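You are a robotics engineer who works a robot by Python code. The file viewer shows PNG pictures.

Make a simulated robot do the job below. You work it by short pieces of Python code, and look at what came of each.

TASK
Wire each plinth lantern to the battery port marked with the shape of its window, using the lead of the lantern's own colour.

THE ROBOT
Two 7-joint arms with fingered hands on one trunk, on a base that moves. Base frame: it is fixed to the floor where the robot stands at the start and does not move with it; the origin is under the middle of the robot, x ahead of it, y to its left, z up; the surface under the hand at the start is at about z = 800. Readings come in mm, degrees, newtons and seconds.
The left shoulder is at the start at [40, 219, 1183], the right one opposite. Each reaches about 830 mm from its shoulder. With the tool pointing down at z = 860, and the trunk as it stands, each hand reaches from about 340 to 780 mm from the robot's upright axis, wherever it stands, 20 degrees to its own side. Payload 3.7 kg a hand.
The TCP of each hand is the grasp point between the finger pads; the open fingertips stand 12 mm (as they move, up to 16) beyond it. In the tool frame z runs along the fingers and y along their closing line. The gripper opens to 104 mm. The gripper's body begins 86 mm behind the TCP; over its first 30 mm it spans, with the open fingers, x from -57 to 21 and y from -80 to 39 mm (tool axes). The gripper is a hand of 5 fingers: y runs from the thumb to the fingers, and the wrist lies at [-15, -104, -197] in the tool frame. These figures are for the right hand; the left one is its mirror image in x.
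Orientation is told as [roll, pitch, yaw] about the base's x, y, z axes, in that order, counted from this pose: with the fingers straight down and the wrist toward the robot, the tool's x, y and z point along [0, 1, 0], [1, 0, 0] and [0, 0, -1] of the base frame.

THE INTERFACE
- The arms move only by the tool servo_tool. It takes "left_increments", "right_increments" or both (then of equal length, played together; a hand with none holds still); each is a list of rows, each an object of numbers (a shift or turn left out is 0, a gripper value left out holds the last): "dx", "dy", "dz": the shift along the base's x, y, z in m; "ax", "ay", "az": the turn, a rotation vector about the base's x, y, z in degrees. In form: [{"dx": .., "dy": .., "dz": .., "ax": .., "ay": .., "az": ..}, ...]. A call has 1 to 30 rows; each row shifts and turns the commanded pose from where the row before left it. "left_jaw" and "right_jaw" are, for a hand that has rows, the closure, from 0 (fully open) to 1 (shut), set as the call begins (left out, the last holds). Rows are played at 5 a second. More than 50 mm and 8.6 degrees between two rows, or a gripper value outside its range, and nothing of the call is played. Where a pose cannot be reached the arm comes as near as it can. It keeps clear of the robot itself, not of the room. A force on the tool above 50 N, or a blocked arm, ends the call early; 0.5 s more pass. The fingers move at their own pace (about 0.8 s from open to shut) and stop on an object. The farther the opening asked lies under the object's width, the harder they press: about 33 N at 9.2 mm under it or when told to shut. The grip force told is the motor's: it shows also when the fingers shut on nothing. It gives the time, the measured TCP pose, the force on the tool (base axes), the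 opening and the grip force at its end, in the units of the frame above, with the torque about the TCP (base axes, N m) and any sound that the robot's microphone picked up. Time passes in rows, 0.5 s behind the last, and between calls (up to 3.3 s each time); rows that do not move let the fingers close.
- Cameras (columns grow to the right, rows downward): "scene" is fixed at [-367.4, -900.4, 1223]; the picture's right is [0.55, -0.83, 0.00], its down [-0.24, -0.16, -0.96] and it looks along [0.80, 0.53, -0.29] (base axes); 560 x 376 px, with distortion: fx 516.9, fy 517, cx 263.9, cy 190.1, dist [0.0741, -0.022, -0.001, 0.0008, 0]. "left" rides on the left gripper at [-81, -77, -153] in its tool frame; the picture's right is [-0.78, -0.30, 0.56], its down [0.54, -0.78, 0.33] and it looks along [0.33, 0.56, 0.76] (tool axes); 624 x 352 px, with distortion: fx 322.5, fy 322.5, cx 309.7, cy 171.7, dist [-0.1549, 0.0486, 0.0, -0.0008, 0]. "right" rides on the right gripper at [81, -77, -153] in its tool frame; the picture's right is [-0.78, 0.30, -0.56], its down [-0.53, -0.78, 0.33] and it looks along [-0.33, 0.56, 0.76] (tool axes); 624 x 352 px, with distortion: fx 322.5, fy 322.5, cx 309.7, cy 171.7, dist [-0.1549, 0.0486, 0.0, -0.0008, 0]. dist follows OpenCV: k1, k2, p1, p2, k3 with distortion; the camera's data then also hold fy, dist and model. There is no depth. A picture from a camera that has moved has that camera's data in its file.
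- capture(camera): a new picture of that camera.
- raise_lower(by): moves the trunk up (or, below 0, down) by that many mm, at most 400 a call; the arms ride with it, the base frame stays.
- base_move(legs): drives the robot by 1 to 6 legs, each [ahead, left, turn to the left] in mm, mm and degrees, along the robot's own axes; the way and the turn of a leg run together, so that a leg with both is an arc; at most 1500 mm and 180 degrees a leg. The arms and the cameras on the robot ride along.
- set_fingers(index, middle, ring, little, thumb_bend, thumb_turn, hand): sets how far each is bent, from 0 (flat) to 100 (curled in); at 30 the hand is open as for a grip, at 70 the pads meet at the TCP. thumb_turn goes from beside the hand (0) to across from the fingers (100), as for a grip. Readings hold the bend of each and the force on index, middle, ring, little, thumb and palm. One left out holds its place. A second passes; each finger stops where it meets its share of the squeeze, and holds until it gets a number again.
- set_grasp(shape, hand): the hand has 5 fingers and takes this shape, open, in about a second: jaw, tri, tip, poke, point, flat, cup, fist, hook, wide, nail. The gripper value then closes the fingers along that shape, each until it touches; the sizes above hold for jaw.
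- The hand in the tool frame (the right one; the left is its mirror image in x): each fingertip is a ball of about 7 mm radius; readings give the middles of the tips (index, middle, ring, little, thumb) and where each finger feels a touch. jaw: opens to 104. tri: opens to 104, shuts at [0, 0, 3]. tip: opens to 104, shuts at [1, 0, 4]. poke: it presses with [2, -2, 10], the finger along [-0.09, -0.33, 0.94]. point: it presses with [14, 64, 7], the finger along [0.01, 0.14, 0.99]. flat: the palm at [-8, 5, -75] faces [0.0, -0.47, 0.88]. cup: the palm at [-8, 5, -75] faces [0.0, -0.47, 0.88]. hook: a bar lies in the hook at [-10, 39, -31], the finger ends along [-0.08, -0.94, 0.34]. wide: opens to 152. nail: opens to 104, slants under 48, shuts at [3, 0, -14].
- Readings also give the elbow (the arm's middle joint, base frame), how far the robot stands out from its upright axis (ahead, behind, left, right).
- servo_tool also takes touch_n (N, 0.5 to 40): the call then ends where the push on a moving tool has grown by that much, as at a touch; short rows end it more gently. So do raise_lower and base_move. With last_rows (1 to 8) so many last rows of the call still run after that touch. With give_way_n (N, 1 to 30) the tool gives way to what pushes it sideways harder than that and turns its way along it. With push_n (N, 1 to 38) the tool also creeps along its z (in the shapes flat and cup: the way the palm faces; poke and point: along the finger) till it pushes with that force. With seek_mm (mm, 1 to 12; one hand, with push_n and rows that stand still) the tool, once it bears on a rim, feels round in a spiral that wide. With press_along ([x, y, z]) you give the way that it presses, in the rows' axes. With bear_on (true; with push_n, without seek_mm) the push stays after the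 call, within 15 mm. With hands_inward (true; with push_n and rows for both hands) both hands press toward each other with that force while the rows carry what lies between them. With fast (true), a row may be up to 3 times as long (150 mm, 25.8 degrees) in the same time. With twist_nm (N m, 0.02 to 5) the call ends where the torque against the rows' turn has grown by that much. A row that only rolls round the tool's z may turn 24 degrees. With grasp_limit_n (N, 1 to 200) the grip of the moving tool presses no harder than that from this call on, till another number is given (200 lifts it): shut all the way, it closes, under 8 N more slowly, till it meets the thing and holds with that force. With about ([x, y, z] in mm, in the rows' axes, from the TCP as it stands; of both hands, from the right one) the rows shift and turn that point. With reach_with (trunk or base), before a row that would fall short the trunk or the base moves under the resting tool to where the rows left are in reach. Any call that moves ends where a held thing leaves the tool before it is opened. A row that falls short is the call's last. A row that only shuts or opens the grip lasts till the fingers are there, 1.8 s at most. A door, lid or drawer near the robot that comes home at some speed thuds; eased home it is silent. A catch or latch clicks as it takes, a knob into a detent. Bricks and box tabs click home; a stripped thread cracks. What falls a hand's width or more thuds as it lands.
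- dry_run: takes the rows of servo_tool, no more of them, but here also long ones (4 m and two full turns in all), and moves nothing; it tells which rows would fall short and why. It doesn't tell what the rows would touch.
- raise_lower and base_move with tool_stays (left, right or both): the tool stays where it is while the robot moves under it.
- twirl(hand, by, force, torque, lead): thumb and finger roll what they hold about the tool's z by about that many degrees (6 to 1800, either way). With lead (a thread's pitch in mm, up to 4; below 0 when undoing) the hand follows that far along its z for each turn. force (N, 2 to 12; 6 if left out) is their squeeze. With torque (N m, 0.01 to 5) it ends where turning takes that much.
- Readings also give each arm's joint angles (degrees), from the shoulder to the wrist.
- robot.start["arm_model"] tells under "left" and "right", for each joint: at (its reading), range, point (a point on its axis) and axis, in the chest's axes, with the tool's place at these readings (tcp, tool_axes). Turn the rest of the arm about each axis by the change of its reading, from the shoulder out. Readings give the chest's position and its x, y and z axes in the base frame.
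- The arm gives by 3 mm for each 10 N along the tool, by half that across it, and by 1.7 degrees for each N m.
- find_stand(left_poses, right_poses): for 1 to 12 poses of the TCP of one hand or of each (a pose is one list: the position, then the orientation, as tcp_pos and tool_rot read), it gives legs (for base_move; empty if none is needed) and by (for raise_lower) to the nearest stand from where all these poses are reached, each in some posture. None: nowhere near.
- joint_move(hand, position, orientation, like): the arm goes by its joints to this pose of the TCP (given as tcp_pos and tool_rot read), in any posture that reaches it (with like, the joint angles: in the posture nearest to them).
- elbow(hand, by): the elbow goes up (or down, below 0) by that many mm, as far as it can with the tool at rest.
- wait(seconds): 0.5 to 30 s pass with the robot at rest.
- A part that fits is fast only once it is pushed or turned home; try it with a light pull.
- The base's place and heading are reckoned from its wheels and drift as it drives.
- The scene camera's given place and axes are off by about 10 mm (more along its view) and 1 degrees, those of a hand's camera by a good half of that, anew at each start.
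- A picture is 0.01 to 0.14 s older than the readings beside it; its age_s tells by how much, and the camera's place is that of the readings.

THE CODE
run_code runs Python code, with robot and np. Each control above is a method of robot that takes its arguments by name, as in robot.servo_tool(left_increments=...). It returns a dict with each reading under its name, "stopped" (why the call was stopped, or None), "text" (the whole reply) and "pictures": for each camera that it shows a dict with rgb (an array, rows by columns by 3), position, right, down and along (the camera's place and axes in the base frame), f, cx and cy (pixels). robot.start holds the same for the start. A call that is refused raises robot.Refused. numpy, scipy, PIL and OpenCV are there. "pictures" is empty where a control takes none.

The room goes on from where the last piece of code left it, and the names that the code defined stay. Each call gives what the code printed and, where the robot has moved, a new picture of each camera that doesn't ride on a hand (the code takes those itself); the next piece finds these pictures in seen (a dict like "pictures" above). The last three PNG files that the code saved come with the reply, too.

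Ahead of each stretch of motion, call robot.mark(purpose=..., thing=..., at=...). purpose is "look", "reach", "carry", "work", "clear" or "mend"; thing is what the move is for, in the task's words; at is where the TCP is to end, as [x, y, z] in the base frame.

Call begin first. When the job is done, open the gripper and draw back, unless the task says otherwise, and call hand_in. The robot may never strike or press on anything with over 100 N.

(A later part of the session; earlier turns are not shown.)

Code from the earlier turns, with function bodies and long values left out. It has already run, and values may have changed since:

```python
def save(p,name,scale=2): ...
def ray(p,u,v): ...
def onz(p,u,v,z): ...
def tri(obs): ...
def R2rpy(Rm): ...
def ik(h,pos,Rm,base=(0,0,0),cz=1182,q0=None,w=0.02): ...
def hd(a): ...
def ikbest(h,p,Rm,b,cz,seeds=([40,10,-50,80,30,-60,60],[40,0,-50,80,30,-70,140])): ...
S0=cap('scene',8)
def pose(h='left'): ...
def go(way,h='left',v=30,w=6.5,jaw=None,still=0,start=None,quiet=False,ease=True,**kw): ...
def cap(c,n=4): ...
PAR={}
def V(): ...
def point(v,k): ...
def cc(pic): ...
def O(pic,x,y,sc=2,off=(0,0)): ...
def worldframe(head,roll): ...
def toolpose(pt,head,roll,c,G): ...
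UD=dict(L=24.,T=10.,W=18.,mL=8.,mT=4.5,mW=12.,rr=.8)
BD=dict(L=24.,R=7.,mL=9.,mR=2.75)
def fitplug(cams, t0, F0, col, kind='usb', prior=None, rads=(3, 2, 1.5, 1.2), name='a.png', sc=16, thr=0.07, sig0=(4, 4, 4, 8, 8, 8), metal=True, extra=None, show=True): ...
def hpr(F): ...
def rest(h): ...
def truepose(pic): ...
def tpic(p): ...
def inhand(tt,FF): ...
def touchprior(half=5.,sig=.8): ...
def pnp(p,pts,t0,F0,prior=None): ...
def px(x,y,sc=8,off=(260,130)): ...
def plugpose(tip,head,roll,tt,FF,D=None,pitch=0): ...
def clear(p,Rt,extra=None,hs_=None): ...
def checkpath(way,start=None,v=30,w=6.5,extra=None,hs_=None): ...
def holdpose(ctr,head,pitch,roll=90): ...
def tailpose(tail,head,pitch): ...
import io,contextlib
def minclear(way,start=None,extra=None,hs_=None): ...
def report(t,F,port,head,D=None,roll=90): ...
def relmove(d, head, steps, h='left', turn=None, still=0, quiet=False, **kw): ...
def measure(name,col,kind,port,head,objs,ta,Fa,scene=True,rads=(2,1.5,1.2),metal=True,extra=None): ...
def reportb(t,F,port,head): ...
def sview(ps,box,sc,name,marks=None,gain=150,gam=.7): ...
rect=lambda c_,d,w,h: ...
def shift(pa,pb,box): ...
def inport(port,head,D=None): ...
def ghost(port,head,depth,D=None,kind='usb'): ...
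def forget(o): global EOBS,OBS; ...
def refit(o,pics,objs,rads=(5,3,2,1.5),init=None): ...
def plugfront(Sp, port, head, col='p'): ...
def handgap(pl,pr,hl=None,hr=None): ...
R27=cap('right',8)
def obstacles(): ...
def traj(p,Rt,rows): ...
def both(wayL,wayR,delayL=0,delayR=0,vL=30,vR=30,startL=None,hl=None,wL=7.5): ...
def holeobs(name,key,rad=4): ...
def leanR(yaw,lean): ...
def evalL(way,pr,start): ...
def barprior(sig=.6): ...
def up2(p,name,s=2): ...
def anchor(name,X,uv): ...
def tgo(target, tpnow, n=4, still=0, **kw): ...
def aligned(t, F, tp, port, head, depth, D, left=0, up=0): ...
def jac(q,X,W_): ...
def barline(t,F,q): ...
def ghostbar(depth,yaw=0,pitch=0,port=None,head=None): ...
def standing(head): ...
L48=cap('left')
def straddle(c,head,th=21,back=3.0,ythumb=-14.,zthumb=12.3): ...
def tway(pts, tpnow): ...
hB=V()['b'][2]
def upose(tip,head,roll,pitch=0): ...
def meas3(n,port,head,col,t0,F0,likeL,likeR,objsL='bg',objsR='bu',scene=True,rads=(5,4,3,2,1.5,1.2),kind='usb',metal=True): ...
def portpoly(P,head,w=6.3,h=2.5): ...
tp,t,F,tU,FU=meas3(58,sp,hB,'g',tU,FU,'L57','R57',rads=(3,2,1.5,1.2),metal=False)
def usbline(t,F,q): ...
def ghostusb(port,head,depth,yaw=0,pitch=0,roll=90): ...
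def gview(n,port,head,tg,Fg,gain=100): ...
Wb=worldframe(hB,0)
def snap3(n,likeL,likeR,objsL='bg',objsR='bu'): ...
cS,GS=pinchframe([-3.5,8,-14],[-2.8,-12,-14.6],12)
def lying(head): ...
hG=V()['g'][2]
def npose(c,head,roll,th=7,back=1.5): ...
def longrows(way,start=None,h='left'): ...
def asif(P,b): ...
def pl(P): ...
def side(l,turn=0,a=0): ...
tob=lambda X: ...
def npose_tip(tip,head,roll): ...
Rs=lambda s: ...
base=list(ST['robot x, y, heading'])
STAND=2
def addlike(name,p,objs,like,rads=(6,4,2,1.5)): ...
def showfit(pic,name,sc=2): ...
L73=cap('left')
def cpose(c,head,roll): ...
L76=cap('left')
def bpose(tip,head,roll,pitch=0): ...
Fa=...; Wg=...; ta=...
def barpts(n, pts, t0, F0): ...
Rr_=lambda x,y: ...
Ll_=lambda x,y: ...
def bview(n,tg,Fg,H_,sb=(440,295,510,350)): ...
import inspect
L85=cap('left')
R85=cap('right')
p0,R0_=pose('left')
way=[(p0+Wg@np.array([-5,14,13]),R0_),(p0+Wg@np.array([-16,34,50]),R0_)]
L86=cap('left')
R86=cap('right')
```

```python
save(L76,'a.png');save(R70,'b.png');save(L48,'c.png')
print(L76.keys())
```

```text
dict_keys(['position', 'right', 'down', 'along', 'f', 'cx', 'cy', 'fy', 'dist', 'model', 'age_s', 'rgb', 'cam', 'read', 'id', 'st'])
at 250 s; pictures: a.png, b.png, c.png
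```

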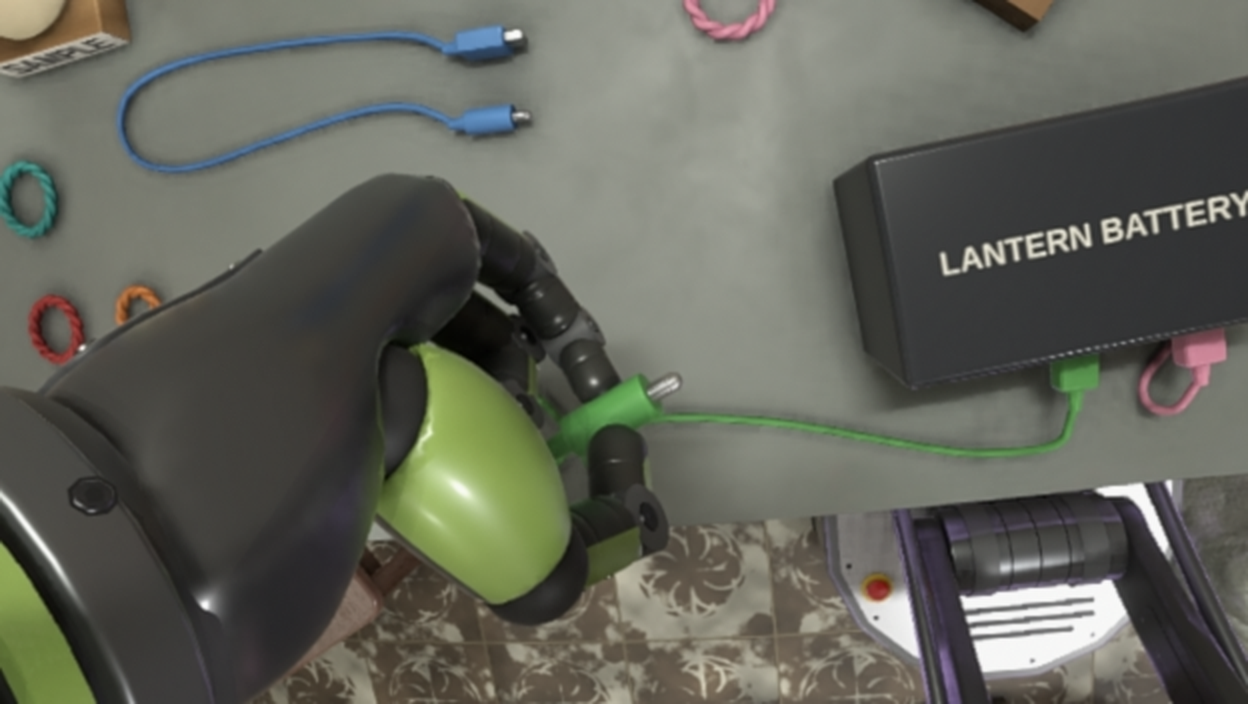

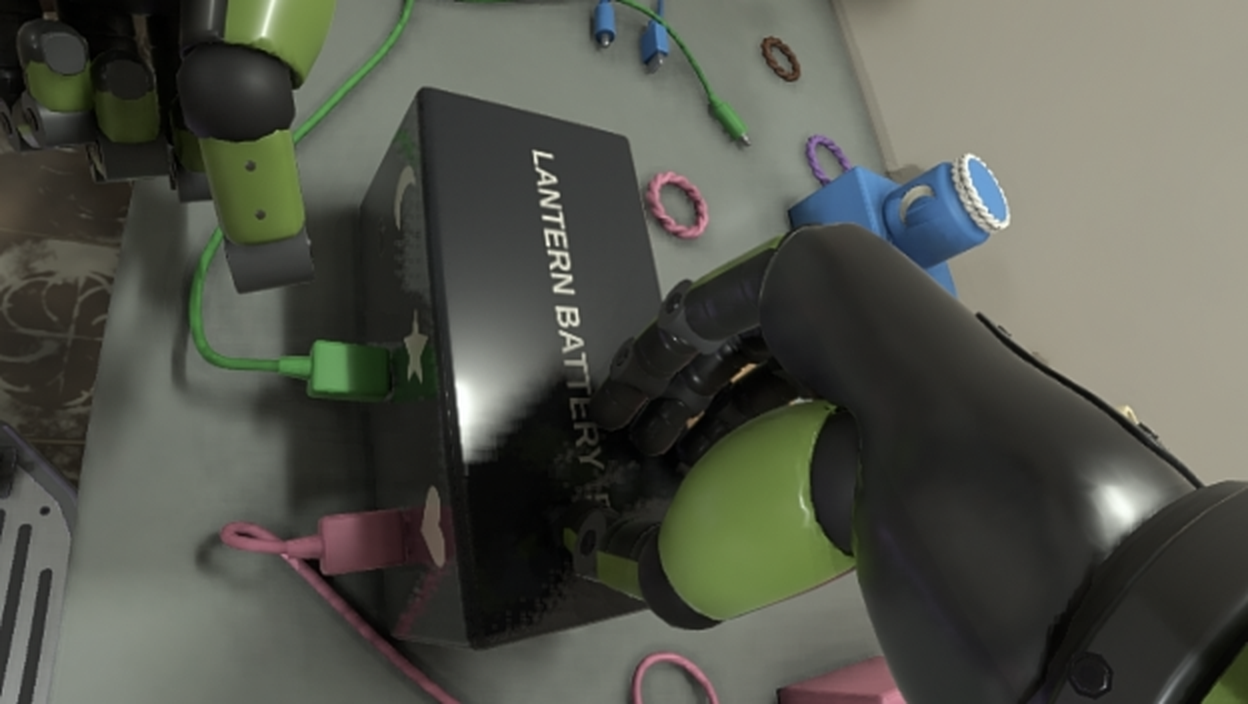

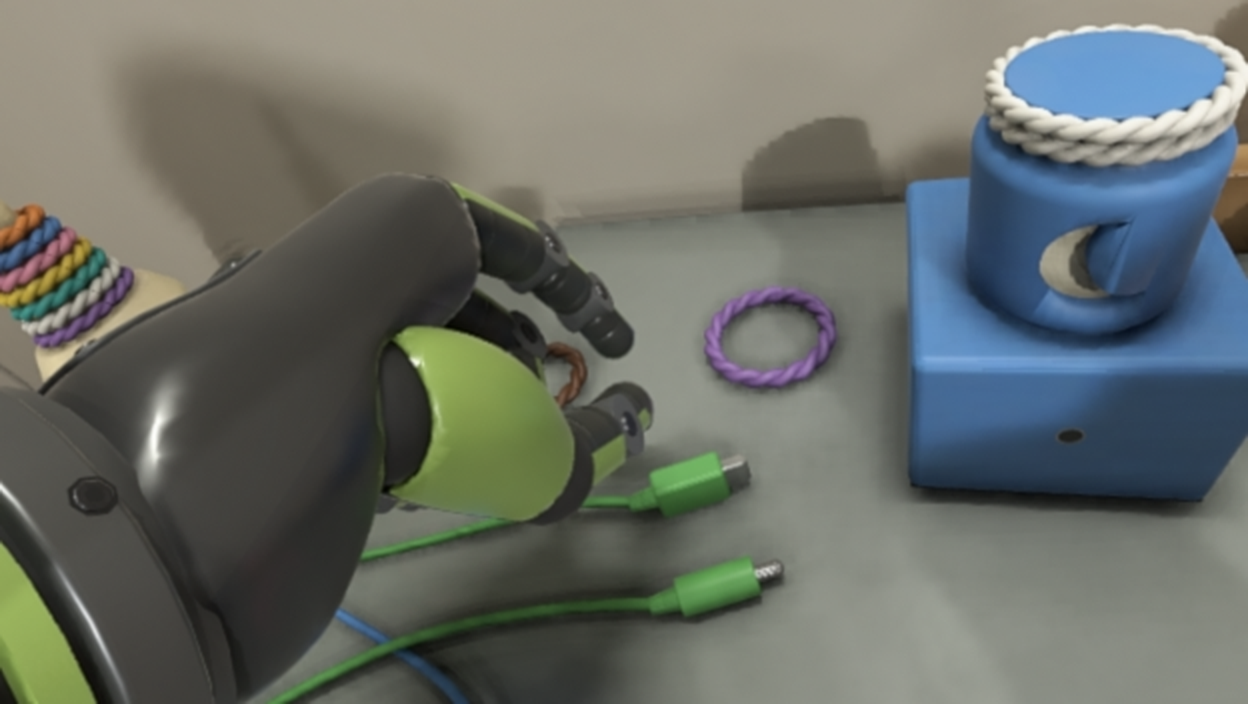

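```python
print('tU',tU,'\nFU',FU,'\ncS',cS,'\nGS',GS,'\nta',ta,'\nFa',Fa)
print(UD,BD)
print(base,STAND, side(170))
print(point(V(),'moonP'),point(V(),'uH'),hB)
import dis
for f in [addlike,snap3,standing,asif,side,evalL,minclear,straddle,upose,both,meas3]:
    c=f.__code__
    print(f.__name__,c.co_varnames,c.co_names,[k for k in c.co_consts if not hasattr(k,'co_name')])
```

```text
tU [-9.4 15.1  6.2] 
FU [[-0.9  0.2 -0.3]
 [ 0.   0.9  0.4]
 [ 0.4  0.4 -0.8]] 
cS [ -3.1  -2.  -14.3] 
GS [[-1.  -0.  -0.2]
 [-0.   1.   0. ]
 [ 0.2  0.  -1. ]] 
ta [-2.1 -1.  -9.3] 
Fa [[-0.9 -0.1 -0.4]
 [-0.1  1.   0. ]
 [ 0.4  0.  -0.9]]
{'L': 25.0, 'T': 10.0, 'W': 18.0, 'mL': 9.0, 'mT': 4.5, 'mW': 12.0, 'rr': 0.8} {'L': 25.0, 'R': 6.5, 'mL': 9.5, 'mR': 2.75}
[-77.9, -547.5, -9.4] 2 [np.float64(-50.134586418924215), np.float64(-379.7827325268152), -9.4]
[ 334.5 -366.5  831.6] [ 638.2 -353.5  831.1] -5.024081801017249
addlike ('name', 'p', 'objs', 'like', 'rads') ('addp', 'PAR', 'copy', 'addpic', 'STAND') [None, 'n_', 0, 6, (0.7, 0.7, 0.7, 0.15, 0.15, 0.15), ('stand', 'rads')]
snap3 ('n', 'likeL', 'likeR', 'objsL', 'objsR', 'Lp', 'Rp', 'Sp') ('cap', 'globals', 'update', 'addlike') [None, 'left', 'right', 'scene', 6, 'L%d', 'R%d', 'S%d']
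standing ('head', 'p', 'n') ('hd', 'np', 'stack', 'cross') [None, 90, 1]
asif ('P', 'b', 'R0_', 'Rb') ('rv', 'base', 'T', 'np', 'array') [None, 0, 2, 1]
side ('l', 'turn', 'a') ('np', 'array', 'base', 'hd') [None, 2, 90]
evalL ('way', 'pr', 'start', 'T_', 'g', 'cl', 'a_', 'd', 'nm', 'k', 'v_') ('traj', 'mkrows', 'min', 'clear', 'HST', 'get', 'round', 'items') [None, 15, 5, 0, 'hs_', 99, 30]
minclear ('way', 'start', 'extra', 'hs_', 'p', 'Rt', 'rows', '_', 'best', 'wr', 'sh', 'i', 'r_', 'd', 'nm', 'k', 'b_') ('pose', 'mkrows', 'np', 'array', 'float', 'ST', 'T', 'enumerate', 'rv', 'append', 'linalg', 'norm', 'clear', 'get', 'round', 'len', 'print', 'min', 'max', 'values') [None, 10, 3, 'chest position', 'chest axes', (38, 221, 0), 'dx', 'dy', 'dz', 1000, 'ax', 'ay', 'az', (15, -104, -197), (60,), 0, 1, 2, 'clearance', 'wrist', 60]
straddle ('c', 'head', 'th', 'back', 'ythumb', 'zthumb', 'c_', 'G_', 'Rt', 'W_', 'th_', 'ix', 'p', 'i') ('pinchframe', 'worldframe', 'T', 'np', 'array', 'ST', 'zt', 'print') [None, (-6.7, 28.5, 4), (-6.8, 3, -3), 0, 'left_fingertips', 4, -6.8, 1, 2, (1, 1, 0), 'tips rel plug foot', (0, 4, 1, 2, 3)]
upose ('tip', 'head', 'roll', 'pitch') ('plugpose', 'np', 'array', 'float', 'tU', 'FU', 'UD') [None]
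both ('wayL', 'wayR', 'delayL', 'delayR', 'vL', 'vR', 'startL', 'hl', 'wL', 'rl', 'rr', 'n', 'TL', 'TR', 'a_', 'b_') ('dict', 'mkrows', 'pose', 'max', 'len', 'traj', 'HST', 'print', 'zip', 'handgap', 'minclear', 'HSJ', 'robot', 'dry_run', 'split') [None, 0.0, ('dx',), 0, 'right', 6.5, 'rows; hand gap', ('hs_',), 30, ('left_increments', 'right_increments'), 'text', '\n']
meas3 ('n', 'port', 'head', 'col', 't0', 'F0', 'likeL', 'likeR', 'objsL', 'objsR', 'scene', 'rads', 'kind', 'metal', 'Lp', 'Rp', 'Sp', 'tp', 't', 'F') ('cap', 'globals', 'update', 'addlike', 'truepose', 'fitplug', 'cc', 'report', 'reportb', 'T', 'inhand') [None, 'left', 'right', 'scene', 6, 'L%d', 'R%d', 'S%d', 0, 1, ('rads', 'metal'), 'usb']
at 250 s; pictures: none, as the robot has not moved
```

```python
addlike('L76',L76,'b','L74')
showfit(L76,'a.png') if False else None
zt=V()['zt'] if False else 796.6
for nm,p,uv in [('L76',L76,[(527/2,39/2),(455/2,46/2),(531/2,118/2),(458/2,123/2)])]:
    for u,v in uv: print(nm,onz(p,u,v,805.6),onz(p,u,v,803))
print(standing(-103))
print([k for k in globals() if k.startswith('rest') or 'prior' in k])
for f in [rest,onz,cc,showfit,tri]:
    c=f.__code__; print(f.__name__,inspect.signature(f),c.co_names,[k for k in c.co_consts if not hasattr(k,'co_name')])
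```

```text
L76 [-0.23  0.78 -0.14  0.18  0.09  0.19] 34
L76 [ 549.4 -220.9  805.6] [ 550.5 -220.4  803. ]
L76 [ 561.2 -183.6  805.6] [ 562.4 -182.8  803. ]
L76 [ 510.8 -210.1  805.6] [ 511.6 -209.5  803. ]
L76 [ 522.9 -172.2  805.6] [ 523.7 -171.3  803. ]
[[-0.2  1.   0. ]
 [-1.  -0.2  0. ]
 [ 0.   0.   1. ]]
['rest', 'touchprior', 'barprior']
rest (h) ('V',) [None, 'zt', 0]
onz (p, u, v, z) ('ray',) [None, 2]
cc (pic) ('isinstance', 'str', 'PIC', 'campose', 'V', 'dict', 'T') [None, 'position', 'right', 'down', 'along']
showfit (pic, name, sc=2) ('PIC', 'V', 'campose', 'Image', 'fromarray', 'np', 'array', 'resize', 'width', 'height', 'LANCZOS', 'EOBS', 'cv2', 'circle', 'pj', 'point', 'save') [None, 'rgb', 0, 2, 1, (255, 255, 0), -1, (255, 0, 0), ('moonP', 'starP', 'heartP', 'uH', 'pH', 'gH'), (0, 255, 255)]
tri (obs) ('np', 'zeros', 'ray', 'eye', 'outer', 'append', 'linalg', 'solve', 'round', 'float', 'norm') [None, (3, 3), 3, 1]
at 250 s; pictures: none, as the robot has not moved
```

```python
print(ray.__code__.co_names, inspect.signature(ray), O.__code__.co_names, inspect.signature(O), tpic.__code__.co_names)
for u,v in [(527/2,39/2),(455/2,46/2),(531/2,118/2),(458/2,123/2)]:
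    print(O('L76',u,v,805.6),O('L76',u,v,803))
```

```text
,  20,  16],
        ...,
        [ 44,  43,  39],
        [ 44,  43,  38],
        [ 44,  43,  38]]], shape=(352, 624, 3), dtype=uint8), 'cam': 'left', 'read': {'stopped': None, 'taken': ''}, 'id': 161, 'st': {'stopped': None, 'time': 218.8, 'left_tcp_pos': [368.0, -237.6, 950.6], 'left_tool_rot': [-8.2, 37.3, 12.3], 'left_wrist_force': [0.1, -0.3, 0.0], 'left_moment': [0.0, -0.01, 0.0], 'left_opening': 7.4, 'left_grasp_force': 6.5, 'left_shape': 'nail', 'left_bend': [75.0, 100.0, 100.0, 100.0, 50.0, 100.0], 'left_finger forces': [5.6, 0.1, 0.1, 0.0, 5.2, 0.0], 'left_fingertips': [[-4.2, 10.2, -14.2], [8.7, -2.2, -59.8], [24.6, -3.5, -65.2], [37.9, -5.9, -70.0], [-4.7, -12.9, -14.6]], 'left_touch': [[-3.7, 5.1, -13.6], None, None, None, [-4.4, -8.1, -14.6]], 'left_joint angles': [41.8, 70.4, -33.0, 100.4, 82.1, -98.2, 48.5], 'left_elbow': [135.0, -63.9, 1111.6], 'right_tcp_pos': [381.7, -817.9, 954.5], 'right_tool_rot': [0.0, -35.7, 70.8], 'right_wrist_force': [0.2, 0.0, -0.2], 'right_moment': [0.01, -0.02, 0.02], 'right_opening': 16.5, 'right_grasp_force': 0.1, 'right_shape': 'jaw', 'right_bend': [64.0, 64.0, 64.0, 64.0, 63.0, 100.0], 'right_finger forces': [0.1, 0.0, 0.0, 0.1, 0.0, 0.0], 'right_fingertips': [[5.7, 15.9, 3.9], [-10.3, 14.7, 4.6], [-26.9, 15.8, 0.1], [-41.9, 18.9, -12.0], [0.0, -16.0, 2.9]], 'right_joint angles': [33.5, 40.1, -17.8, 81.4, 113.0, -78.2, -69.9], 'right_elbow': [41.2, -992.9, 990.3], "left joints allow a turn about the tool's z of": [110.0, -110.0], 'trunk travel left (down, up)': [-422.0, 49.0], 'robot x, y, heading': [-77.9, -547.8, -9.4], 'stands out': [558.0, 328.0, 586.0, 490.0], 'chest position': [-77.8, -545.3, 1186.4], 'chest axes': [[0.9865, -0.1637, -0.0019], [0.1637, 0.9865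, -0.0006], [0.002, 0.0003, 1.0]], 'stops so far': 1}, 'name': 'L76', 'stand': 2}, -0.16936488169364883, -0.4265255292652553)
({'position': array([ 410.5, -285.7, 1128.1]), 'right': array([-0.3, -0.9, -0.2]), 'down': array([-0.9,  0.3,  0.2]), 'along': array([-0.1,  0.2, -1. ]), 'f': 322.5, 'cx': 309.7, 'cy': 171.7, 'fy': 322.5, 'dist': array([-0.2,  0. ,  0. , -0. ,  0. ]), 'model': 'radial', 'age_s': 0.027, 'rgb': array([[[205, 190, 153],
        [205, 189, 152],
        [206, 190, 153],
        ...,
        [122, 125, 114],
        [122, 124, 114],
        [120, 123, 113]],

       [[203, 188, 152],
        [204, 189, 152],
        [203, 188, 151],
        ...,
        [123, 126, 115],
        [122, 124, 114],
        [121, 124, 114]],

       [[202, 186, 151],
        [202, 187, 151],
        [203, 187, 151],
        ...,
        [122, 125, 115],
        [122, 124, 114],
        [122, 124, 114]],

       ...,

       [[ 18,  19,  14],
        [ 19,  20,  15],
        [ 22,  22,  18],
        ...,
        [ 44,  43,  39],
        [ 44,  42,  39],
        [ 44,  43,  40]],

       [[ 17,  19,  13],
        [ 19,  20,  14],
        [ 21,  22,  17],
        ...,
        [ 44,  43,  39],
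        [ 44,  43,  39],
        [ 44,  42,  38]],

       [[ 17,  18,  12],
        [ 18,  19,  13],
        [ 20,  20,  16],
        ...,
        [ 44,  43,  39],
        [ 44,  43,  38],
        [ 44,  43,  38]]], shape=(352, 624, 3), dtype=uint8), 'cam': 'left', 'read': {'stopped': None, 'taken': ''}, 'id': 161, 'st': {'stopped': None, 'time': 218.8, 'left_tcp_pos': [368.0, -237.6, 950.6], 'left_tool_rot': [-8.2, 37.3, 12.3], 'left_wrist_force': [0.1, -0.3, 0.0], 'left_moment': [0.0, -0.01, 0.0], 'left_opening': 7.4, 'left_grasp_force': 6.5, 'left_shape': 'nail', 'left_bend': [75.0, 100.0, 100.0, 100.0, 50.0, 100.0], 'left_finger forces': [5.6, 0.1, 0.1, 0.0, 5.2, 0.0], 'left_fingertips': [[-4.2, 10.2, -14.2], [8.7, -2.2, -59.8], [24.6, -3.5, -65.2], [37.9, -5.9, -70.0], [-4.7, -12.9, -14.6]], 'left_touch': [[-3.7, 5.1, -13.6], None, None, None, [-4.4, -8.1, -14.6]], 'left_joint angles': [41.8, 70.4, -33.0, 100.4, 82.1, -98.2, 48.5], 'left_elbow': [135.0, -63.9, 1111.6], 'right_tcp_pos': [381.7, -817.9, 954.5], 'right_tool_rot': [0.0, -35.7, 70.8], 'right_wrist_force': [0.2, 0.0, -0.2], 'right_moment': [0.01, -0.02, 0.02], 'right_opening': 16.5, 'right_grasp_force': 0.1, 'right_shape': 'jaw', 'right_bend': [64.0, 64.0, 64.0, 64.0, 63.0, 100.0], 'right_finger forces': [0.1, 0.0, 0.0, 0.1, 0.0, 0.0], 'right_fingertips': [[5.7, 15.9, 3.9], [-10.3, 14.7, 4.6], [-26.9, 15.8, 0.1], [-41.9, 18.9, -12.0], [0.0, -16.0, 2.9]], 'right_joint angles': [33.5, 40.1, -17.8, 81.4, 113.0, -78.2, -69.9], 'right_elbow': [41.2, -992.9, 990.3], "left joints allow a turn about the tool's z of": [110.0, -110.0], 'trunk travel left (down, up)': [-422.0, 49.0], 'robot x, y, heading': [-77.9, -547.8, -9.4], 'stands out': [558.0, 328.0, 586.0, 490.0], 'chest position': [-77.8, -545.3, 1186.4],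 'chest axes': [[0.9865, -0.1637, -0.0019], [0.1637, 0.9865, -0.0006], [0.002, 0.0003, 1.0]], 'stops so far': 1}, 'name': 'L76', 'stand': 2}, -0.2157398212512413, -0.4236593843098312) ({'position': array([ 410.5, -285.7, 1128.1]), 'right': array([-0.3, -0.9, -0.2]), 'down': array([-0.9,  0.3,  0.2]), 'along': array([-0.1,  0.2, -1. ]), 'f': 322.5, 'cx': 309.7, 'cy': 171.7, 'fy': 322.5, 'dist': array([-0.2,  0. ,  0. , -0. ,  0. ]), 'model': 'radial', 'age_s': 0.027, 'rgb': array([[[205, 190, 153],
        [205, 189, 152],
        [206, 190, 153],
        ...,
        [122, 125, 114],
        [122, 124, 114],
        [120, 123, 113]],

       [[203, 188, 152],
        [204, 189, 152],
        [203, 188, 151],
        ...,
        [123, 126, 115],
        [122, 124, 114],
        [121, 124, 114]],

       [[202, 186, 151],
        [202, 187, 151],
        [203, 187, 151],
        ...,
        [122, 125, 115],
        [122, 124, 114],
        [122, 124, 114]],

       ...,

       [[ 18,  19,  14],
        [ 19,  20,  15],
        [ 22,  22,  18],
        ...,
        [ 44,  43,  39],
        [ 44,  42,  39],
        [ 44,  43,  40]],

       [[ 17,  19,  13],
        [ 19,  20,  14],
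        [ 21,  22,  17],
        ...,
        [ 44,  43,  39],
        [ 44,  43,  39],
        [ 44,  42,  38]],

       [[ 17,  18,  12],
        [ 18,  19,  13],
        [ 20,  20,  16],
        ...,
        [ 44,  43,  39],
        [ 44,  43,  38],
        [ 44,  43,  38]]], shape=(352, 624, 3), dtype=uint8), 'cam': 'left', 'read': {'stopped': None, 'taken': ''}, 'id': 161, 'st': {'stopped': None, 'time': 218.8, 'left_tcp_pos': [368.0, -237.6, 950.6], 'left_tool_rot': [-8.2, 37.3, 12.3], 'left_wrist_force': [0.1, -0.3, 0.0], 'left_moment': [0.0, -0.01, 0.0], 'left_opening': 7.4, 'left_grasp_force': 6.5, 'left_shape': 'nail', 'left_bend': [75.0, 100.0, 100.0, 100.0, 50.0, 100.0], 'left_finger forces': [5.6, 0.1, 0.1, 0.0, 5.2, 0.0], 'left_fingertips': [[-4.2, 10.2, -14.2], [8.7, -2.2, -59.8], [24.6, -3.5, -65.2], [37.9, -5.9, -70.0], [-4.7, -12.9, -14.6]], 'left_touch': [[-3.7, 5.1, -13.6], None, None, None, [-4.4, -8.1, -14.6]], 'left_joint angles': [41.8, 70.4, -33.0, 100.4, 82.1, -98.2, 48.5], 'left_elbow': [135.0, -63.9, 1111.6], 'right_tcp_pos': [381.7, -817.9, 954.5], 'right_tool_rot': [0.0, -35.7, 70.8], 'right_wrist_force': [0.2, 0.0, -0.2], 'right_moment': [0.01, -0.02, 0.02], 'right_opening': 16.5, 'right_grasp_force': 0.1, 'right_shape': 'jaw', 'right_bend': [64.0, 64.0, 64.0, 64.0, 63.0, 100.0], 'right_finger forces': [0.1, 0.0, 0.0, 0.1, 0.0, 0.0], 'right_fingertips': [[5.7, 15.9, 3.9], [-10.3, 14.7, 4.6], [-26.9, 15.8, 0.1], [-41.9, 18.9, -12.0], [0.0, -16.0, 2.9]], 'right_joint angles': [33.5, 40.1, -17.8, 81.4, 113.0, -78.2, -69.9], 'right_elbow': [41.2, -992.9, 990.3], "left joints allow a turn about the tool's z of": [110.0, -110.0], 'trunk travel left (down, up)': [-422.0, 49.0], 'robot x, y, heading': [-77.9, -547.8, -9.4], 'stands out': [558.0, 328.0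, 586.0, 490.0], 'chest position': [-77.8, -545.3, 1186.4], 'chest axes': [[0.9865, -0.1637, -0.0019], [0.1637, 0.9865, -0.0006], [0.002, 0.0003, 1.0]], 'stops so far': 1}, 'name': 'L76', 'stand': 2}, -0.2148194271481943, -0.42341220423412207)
at 250 s; pictures: none, as the robot has not moved
```

```python
c76=cc('L76')
tipU=onz(c76,527/2,39/2,805.6); rearU=onz(c76,455/2,46/2,805.6)
tipB=onz(c76,531/2,118/2,803.1); rearB=onz(c76,458/2,123/2,803.1)
print(tipU,rearU,tipB,rearB)
hu=np.degrees(np.arctan2(*(tipU-rearU)[[1,0]])); print(hu)
tu0,Fu0=fitplug([cc('L76'),cc('R70'),cc('R69')],tipU,standing(hu),'u','usb',prior=rest(9))[:2]
print(tu0,Fu0)
```

```text
[ 542.  -218.   805.6] [ 553.7 -180.3  805.6] [ 503.8 -206.8  803.1] [ 515.7 -168.2  803.1]
-107.21222835170856
fit [-0.1  0.  -0.1 -0.   0.  -0.2] sd [3.99 0.24 0.3  0.61 0.57 1.2 ] n 49 cost 9.6
[ 542.  -217.9  805.5] [[-0.3  1.   0. ]
 [-1.  -0.3 -0. ]
 [-0.  -0.   1. ]]
at 250 s; pictures: a.png
```

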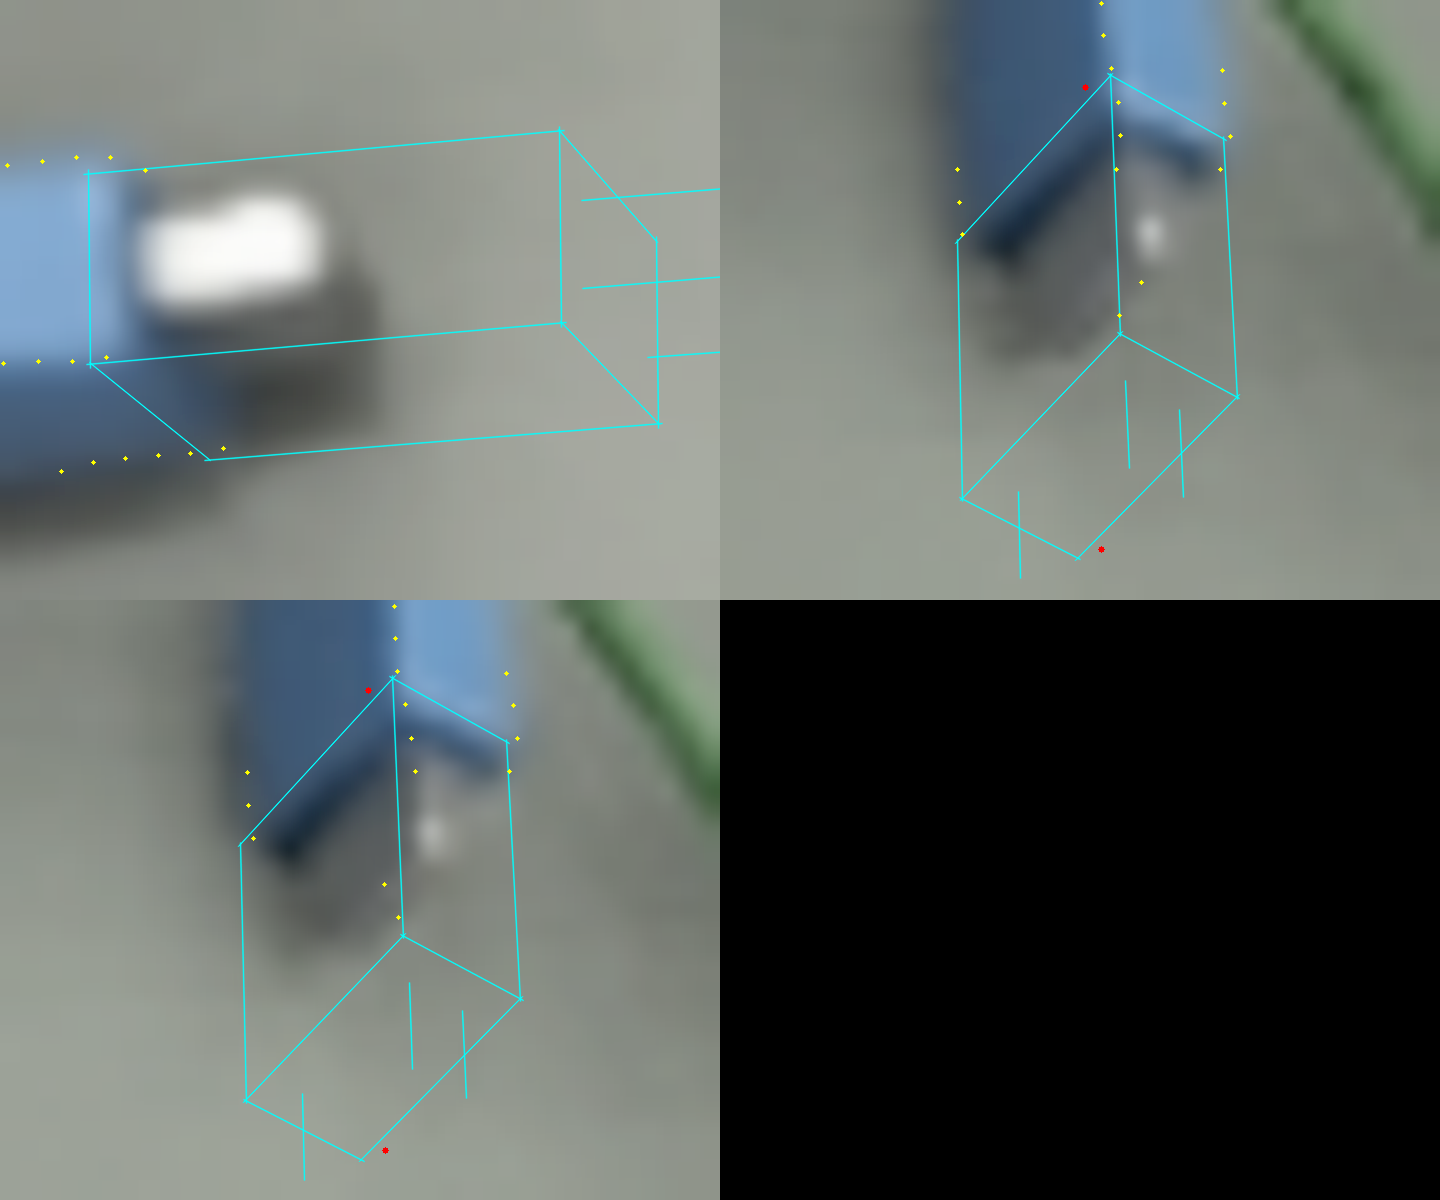

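```python
tu0,Fu0=fitplug([cc('L76'),cc('R70'),cc('R69')],tipU-21.5*hd(hu),standing(hu),'u','usb',prior=rest(9),sc=12)[:2]
hU0=np.degrees(np.arctan2(Fu0[1,0],Fu0[0,0])); print(tu0,hU0)
hb=np.degrees(np.arctan2(*(tipB-rearB)[[1,0]]))
tb0,Fb0=fitplug([cc('L76'),cc('R70'),cc('R69')],tipB-22*hd(hb),standing(hb),'u','bar',prior=rest(6.5),name='b.png',sc=12)[:2]
hB0=np.degrees(np.arctan2(Fb0[1,0],Fb0[0,0])); print(tb0,hB0)
```

```text
fit [-2.1  0.2  0.   0.2  0.4  3.1] sd [0.21 0.11 0.2  0.48 0.47 0.47] n 128 cost 20.6
[ 549.1 -195.5  805.6] -104.10576470696613
fit [-0.5  1.1 -0.  -0.   0.2  1.5] sd [0.26 0.11 0.23 1.13 0.5  0.63] n 79 cost 23.6
[ 511.5 -185.6  803.1] -105.69587363571608
at 250 s; pictures: a.png, b.png
```

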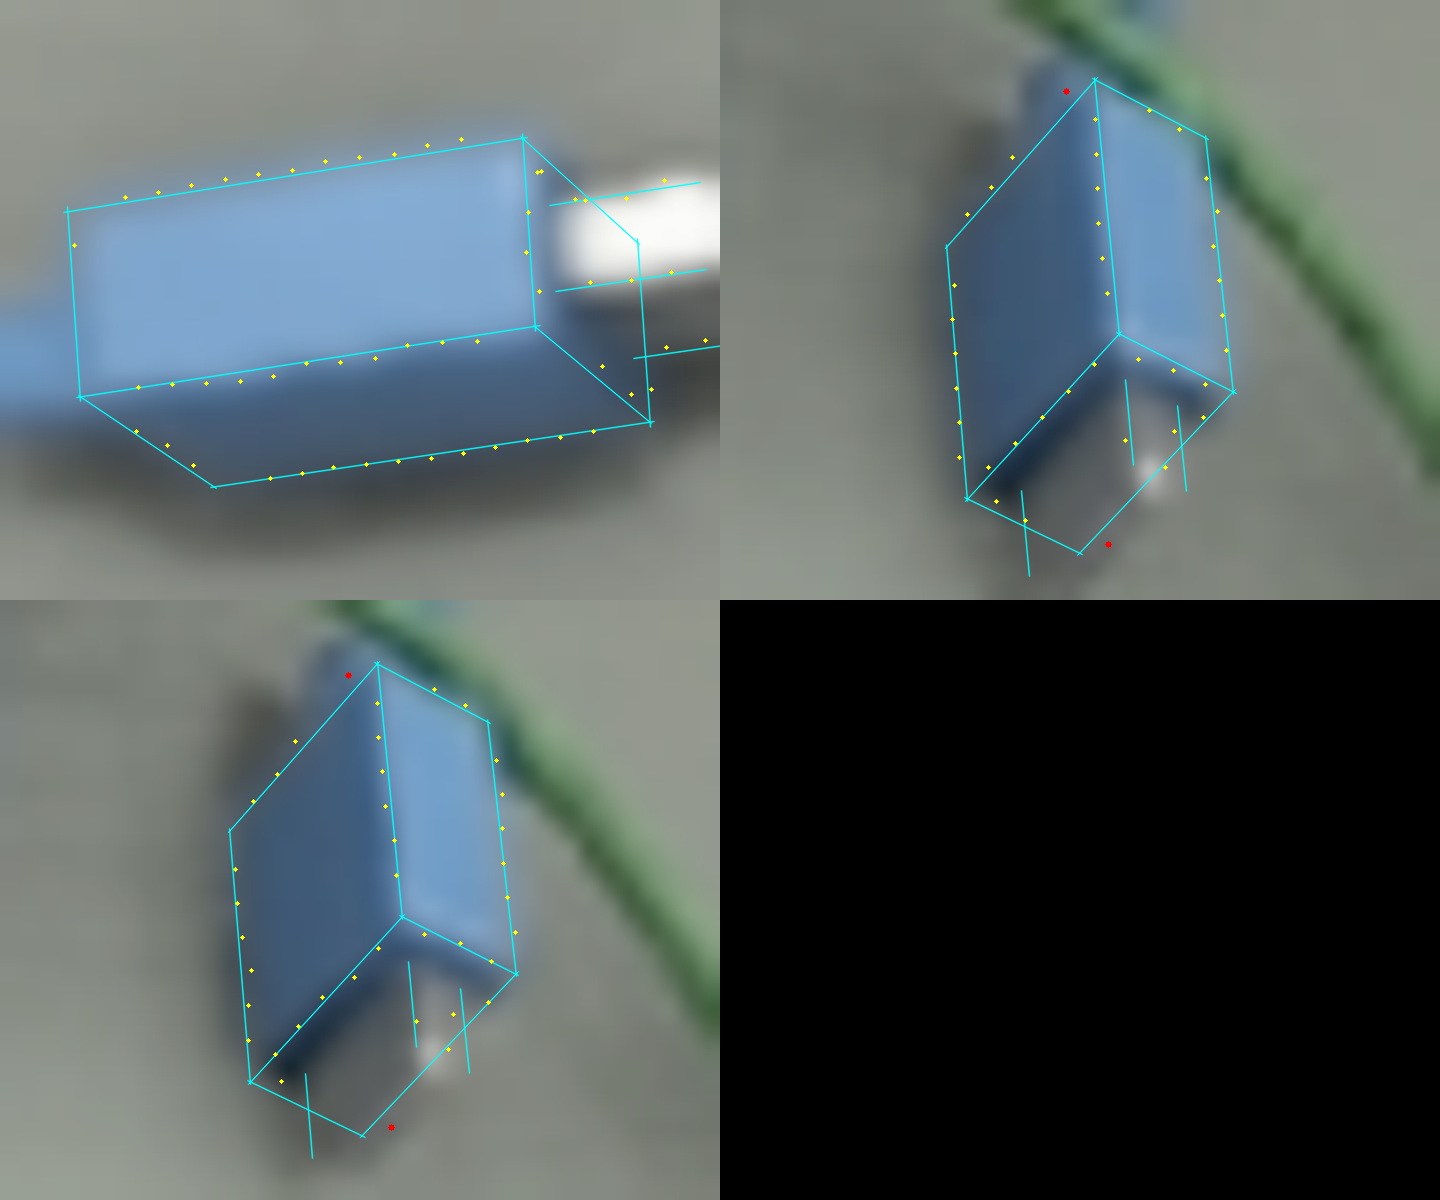

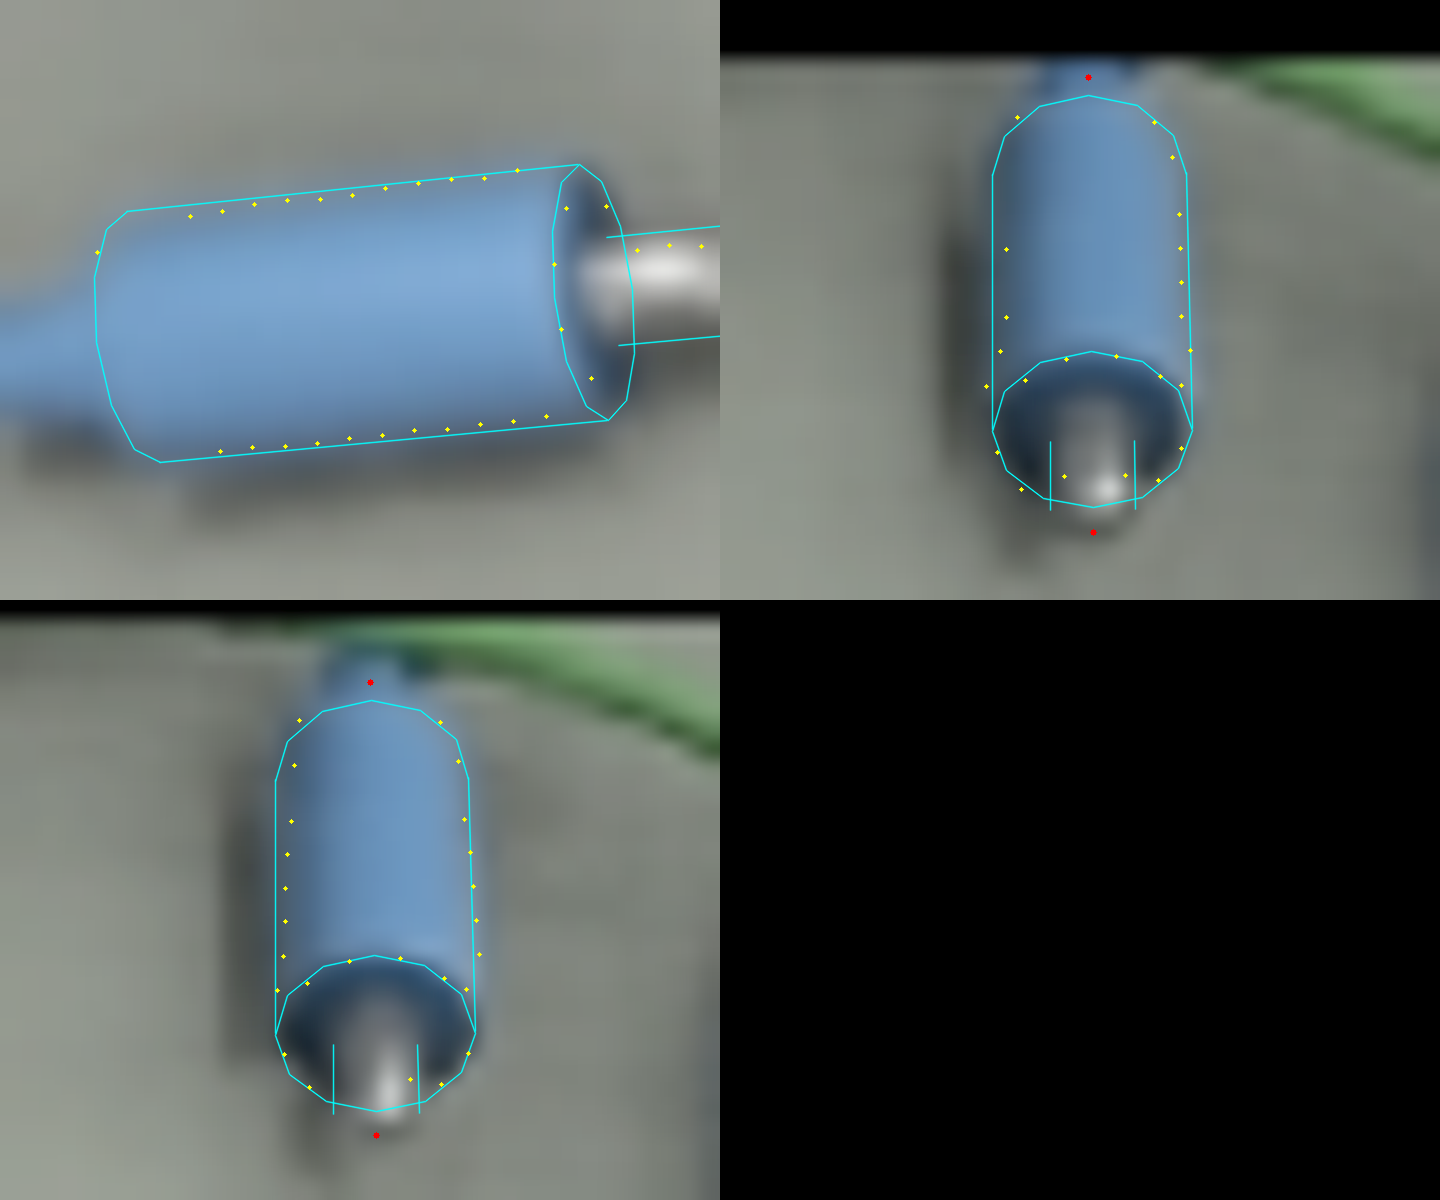

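```python
mp=point(V(),'moonP'); uH=point(V(),'uH'); hU=-9.7
print(PAR['u'] if not isinstance(PAR['u'],dict) else PAR['u'])
Wu=worldframe(hU)
lidU=uH+37*hd(hU); lidU[2]=922
print(lidU)
import io,contextlib
def quiet(f,*a,**k):
    with contextlib.redirect_stdout(io.StringIO()):
        return f(*a,**k)
pgU=straddle(tu0,hU0)
PL={'usbpick':pgU,'usbport':upose(mp,hB,90),'usbpush':toolpose(mp+Wb@np.array([-38.5,1,-1]),hB,50,cS,GS),'barpick':npose(tb0,hB0,0),'barhole':bpose(uH,hU,52)}
for k,P in PL.items(): print(k,P[0],R2rpy(P[1]))
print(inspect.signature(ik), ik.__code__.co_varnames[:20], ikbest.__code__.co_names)
for b in [side(130),side(170),side(200)]:
    print('stand',np.round(b,1))
    for k,P in PL.items():
        o=ikbest('left',P[0],P[1],b,1186)
        print('  ',k,[np.round(x,1) for x in o] if isinstance(o,tuple) else o)
```

```text
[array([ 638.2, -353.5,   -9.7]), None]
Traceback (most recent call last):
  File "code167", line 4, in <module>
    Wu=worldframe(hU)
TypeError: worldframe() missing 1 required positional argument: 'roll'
at 250 s; pictures: none, as the robot has not moved
```

```python
print(Wg, Wb)
Wu=np.stack([hd(hU),hd(hU+90),[0,0,1]],1); print(Wu)
lidU=uH+37*hd(hU); lidU[2]=922
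print(lidU)
import io,contextlib
def quiet(f,*a,**k):
    with contextlib.redirect_stdout(io.StringIO()):
        return f(*a,**k)
pgU=straddle(tu0,hU0)
PL={'usbpick':pgU,'usbport':upose(mp,hB,90),'usbpush':toolpose(mp+Wb@np.array([-38.5,1,-1]),hB,50,cS,GS),'barpick':npose(tb0,hB0,0),'barhole':bpose(uH,hU,52)}
for k,P in PL.items(): print(k,P[0],R2rpy(P[1]))
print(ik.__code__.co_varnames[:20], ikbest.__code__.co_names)
for b in [side(130),side(170),side(200)]:
    print('stand',np.round(b,1))
    for k,P in PL.items():
        o=ikbest('left',P[0],P[1],b,1186)
        print('  ',k,o)
```

```text
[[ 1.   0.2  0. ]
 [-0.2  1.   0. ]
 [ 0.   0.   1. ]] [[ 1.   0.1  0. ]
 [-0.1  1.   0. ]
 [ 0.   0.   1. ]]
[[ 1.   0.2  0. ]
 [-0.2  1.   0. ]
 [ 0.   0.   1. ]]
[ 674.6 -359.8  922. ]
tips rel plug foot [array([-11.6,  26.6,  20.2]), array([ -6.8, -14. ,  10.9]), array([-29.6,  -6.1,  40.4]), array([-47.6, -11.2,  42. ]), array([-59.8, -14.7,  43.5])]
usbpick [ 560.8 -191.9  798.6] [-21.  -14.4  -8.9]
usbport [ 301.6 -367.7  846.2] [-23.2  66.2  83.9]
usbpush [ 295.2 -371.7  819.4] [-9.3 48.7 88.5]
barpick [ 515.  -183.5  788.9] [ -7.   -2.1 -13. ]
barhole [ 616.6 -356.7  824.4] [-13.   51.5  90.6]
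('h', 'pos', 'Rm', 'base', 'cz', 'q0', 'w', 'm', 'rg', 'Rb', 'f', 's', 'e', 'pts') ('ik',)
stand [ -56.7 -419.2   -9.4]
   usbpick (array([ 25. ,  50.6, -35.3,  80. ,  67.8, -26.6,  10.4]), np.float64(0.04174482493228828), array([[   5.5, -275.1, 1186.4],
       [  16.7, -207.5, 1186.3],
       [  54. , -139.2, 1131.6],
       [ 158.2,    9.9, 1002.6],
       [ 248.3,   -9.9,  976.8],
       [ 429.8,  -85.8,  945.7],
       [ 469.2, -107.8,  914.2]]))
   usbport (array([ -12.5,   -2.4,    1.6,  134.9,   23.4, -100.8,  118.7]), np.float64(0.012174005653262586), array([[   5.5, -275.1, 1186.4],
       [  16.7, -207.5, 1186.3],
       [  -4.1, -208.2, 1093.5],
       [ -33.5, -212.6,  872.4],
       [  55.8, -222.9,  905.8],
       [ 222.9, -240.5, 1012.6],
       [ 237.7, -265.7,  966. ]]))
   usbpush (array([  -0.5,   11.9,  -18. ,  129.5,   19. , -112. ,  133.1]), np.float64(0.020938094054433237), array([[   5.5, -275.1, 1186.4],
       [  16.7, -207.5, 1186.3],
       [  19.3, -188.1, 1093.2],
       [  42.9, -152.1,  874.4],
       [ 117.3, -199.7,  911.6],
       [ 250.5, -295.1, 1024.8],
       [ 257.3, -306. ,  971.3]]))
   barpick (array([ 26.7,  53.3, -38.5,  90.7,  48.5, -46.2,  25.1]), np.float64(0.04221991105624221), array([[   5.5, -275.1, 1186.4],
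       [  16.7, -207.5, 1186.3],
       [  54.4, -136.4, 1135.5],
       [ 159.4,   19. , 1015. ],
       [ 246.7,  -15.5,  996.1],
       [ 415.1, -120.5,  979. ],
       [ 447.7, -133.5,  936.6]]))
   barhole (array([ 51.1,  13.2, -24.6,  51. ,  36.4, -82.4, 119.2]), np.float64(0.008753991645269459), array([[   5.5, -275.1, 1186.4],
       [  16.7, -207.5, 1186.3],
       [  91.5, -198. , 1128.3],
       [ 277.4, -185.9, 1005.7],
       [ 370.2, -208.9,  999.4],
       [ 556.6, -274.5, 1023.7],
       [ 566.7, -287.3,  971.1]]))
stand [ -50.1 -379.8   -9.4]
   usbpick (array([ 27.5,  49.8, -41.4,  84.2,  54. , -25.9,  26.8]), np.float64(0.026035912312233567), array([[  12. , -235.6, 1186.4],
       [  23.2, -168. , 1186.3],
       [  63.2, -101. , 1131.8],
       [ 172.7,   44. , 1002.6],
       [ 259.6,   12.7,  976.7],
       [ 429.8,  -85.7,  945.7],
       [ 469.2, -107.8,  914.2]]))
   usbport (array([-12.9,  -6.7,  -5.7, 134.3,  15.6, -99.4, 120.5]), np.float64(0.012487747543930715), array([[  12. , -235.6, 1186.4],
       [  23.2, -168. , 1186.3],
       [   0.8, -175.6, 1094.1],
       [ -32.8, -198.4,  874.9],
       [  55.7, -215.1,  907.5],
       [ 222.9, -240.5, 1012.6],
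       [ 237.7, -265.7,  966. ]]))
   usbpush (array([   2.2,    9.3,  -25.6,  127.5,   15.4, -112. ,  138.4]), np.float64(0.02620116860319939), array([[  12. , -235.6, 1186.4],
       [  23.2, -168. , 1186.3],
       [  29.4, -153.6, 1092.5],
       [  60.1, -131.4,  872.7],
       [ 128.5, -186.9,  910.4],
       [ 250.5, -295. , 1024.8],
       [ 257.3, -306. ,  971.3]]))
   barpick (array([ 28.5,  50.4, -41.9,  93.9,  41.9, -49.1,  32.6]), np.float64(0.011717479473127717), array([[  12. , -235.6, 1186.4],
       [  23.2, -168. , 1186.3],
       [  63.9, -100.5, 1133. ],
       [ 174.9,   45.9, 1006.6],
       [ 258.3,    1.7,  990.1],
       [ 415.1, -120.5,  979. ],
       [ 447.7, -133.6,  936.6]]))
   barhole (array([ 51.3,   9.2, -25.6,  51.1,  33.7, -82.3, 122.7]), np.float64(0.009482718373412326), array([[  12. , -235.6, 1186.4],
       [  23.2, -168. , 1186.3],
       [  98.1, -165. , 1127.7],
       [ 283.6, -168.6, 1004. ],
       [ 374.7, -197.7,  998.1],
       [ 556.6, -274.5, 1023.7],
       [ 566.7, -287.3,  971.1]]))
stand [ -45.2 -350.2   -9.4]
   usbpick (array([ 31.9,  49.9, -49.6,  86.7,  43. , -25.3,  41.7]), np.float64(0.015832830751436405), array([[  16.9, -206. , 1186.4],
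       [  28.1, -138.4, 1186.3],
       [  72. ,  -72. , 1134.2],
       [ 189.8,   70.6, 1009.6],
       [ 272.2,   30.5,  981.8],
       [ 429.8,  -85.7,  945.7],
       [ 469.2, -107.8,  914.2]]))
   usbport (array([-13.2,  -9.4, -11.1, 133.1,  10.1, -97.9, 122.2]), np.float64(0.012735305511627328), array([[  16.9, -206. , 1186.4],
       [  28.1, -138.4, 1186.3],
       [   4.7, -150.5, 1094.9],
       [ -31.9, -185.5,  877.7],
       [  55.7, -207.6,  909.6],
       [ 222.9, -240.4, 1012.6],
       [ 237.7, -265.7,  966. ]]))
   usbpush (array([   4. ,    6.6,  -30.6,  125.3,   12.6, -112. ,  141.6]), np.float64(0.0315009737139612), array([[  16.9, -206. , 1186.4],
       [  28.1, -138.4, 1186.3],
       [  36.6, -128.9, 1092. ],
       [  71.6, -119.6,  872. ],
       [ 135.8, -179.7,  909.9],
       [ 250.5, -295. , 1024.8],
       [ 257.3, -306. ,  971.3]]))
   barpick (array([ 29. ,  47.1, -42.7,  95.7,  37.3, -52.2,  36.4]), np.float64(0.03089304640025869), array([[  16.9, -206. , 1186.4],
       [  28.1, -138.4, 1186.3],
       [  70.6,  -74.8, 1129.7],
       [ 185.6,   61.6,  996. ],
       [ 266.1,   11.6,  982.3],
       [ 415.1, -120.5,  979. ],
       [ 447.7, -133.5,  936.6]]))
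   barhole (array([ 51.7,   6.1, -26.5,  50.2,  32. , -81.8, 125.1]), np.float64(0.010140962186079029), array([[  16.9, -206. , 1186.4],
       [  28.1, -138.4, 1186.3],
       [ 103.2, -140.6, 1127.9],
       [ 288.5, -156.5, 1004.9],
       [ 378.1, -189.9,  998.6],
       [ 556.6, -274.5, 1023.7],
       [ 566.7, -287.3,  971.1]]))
at 250 s; pictures: none, as the robot has not moved
```

```python
print(robot.start['arm_model']['left']['joints'] if 'joints' in robot.start['arm_model']['left'] else robot.start['arm_model']['left'])
save(S0,'a.png');save(R27,'b.png');save(L73,'c.png')
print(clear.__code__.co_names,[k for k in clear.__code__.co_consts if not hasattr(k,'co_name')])
```

```text
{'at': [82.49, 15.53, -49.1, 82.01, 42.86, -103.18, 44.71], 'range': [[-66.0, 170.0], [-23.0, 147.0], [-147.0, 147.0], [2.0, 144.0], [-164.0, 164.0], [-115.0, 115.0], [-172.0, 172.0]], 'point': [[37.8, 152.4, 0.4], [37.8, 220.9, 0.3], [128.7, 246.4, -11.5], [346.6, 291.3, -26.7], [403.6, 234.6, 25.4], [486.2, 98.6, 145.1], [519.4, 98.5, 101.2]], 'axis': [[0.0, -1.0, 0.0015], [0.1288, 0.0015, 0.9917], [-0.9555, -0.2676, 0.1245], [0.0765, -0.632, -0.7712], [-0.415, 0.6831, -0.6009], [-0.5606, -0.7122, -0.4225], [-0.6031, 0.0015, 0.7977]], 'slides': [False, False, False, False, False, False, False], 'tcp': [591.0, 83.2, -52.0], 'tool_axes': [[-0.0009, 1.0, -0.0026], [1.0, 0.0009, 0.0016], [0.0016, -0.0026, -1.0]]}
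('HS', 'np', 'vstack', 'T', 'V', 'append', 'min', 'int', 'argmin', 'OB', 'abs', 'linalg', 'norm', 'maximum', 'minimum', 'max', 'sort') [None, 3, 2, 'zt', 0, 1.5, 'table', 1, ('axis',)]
at 250 s; pictures: a.png, b.png, c.png
```

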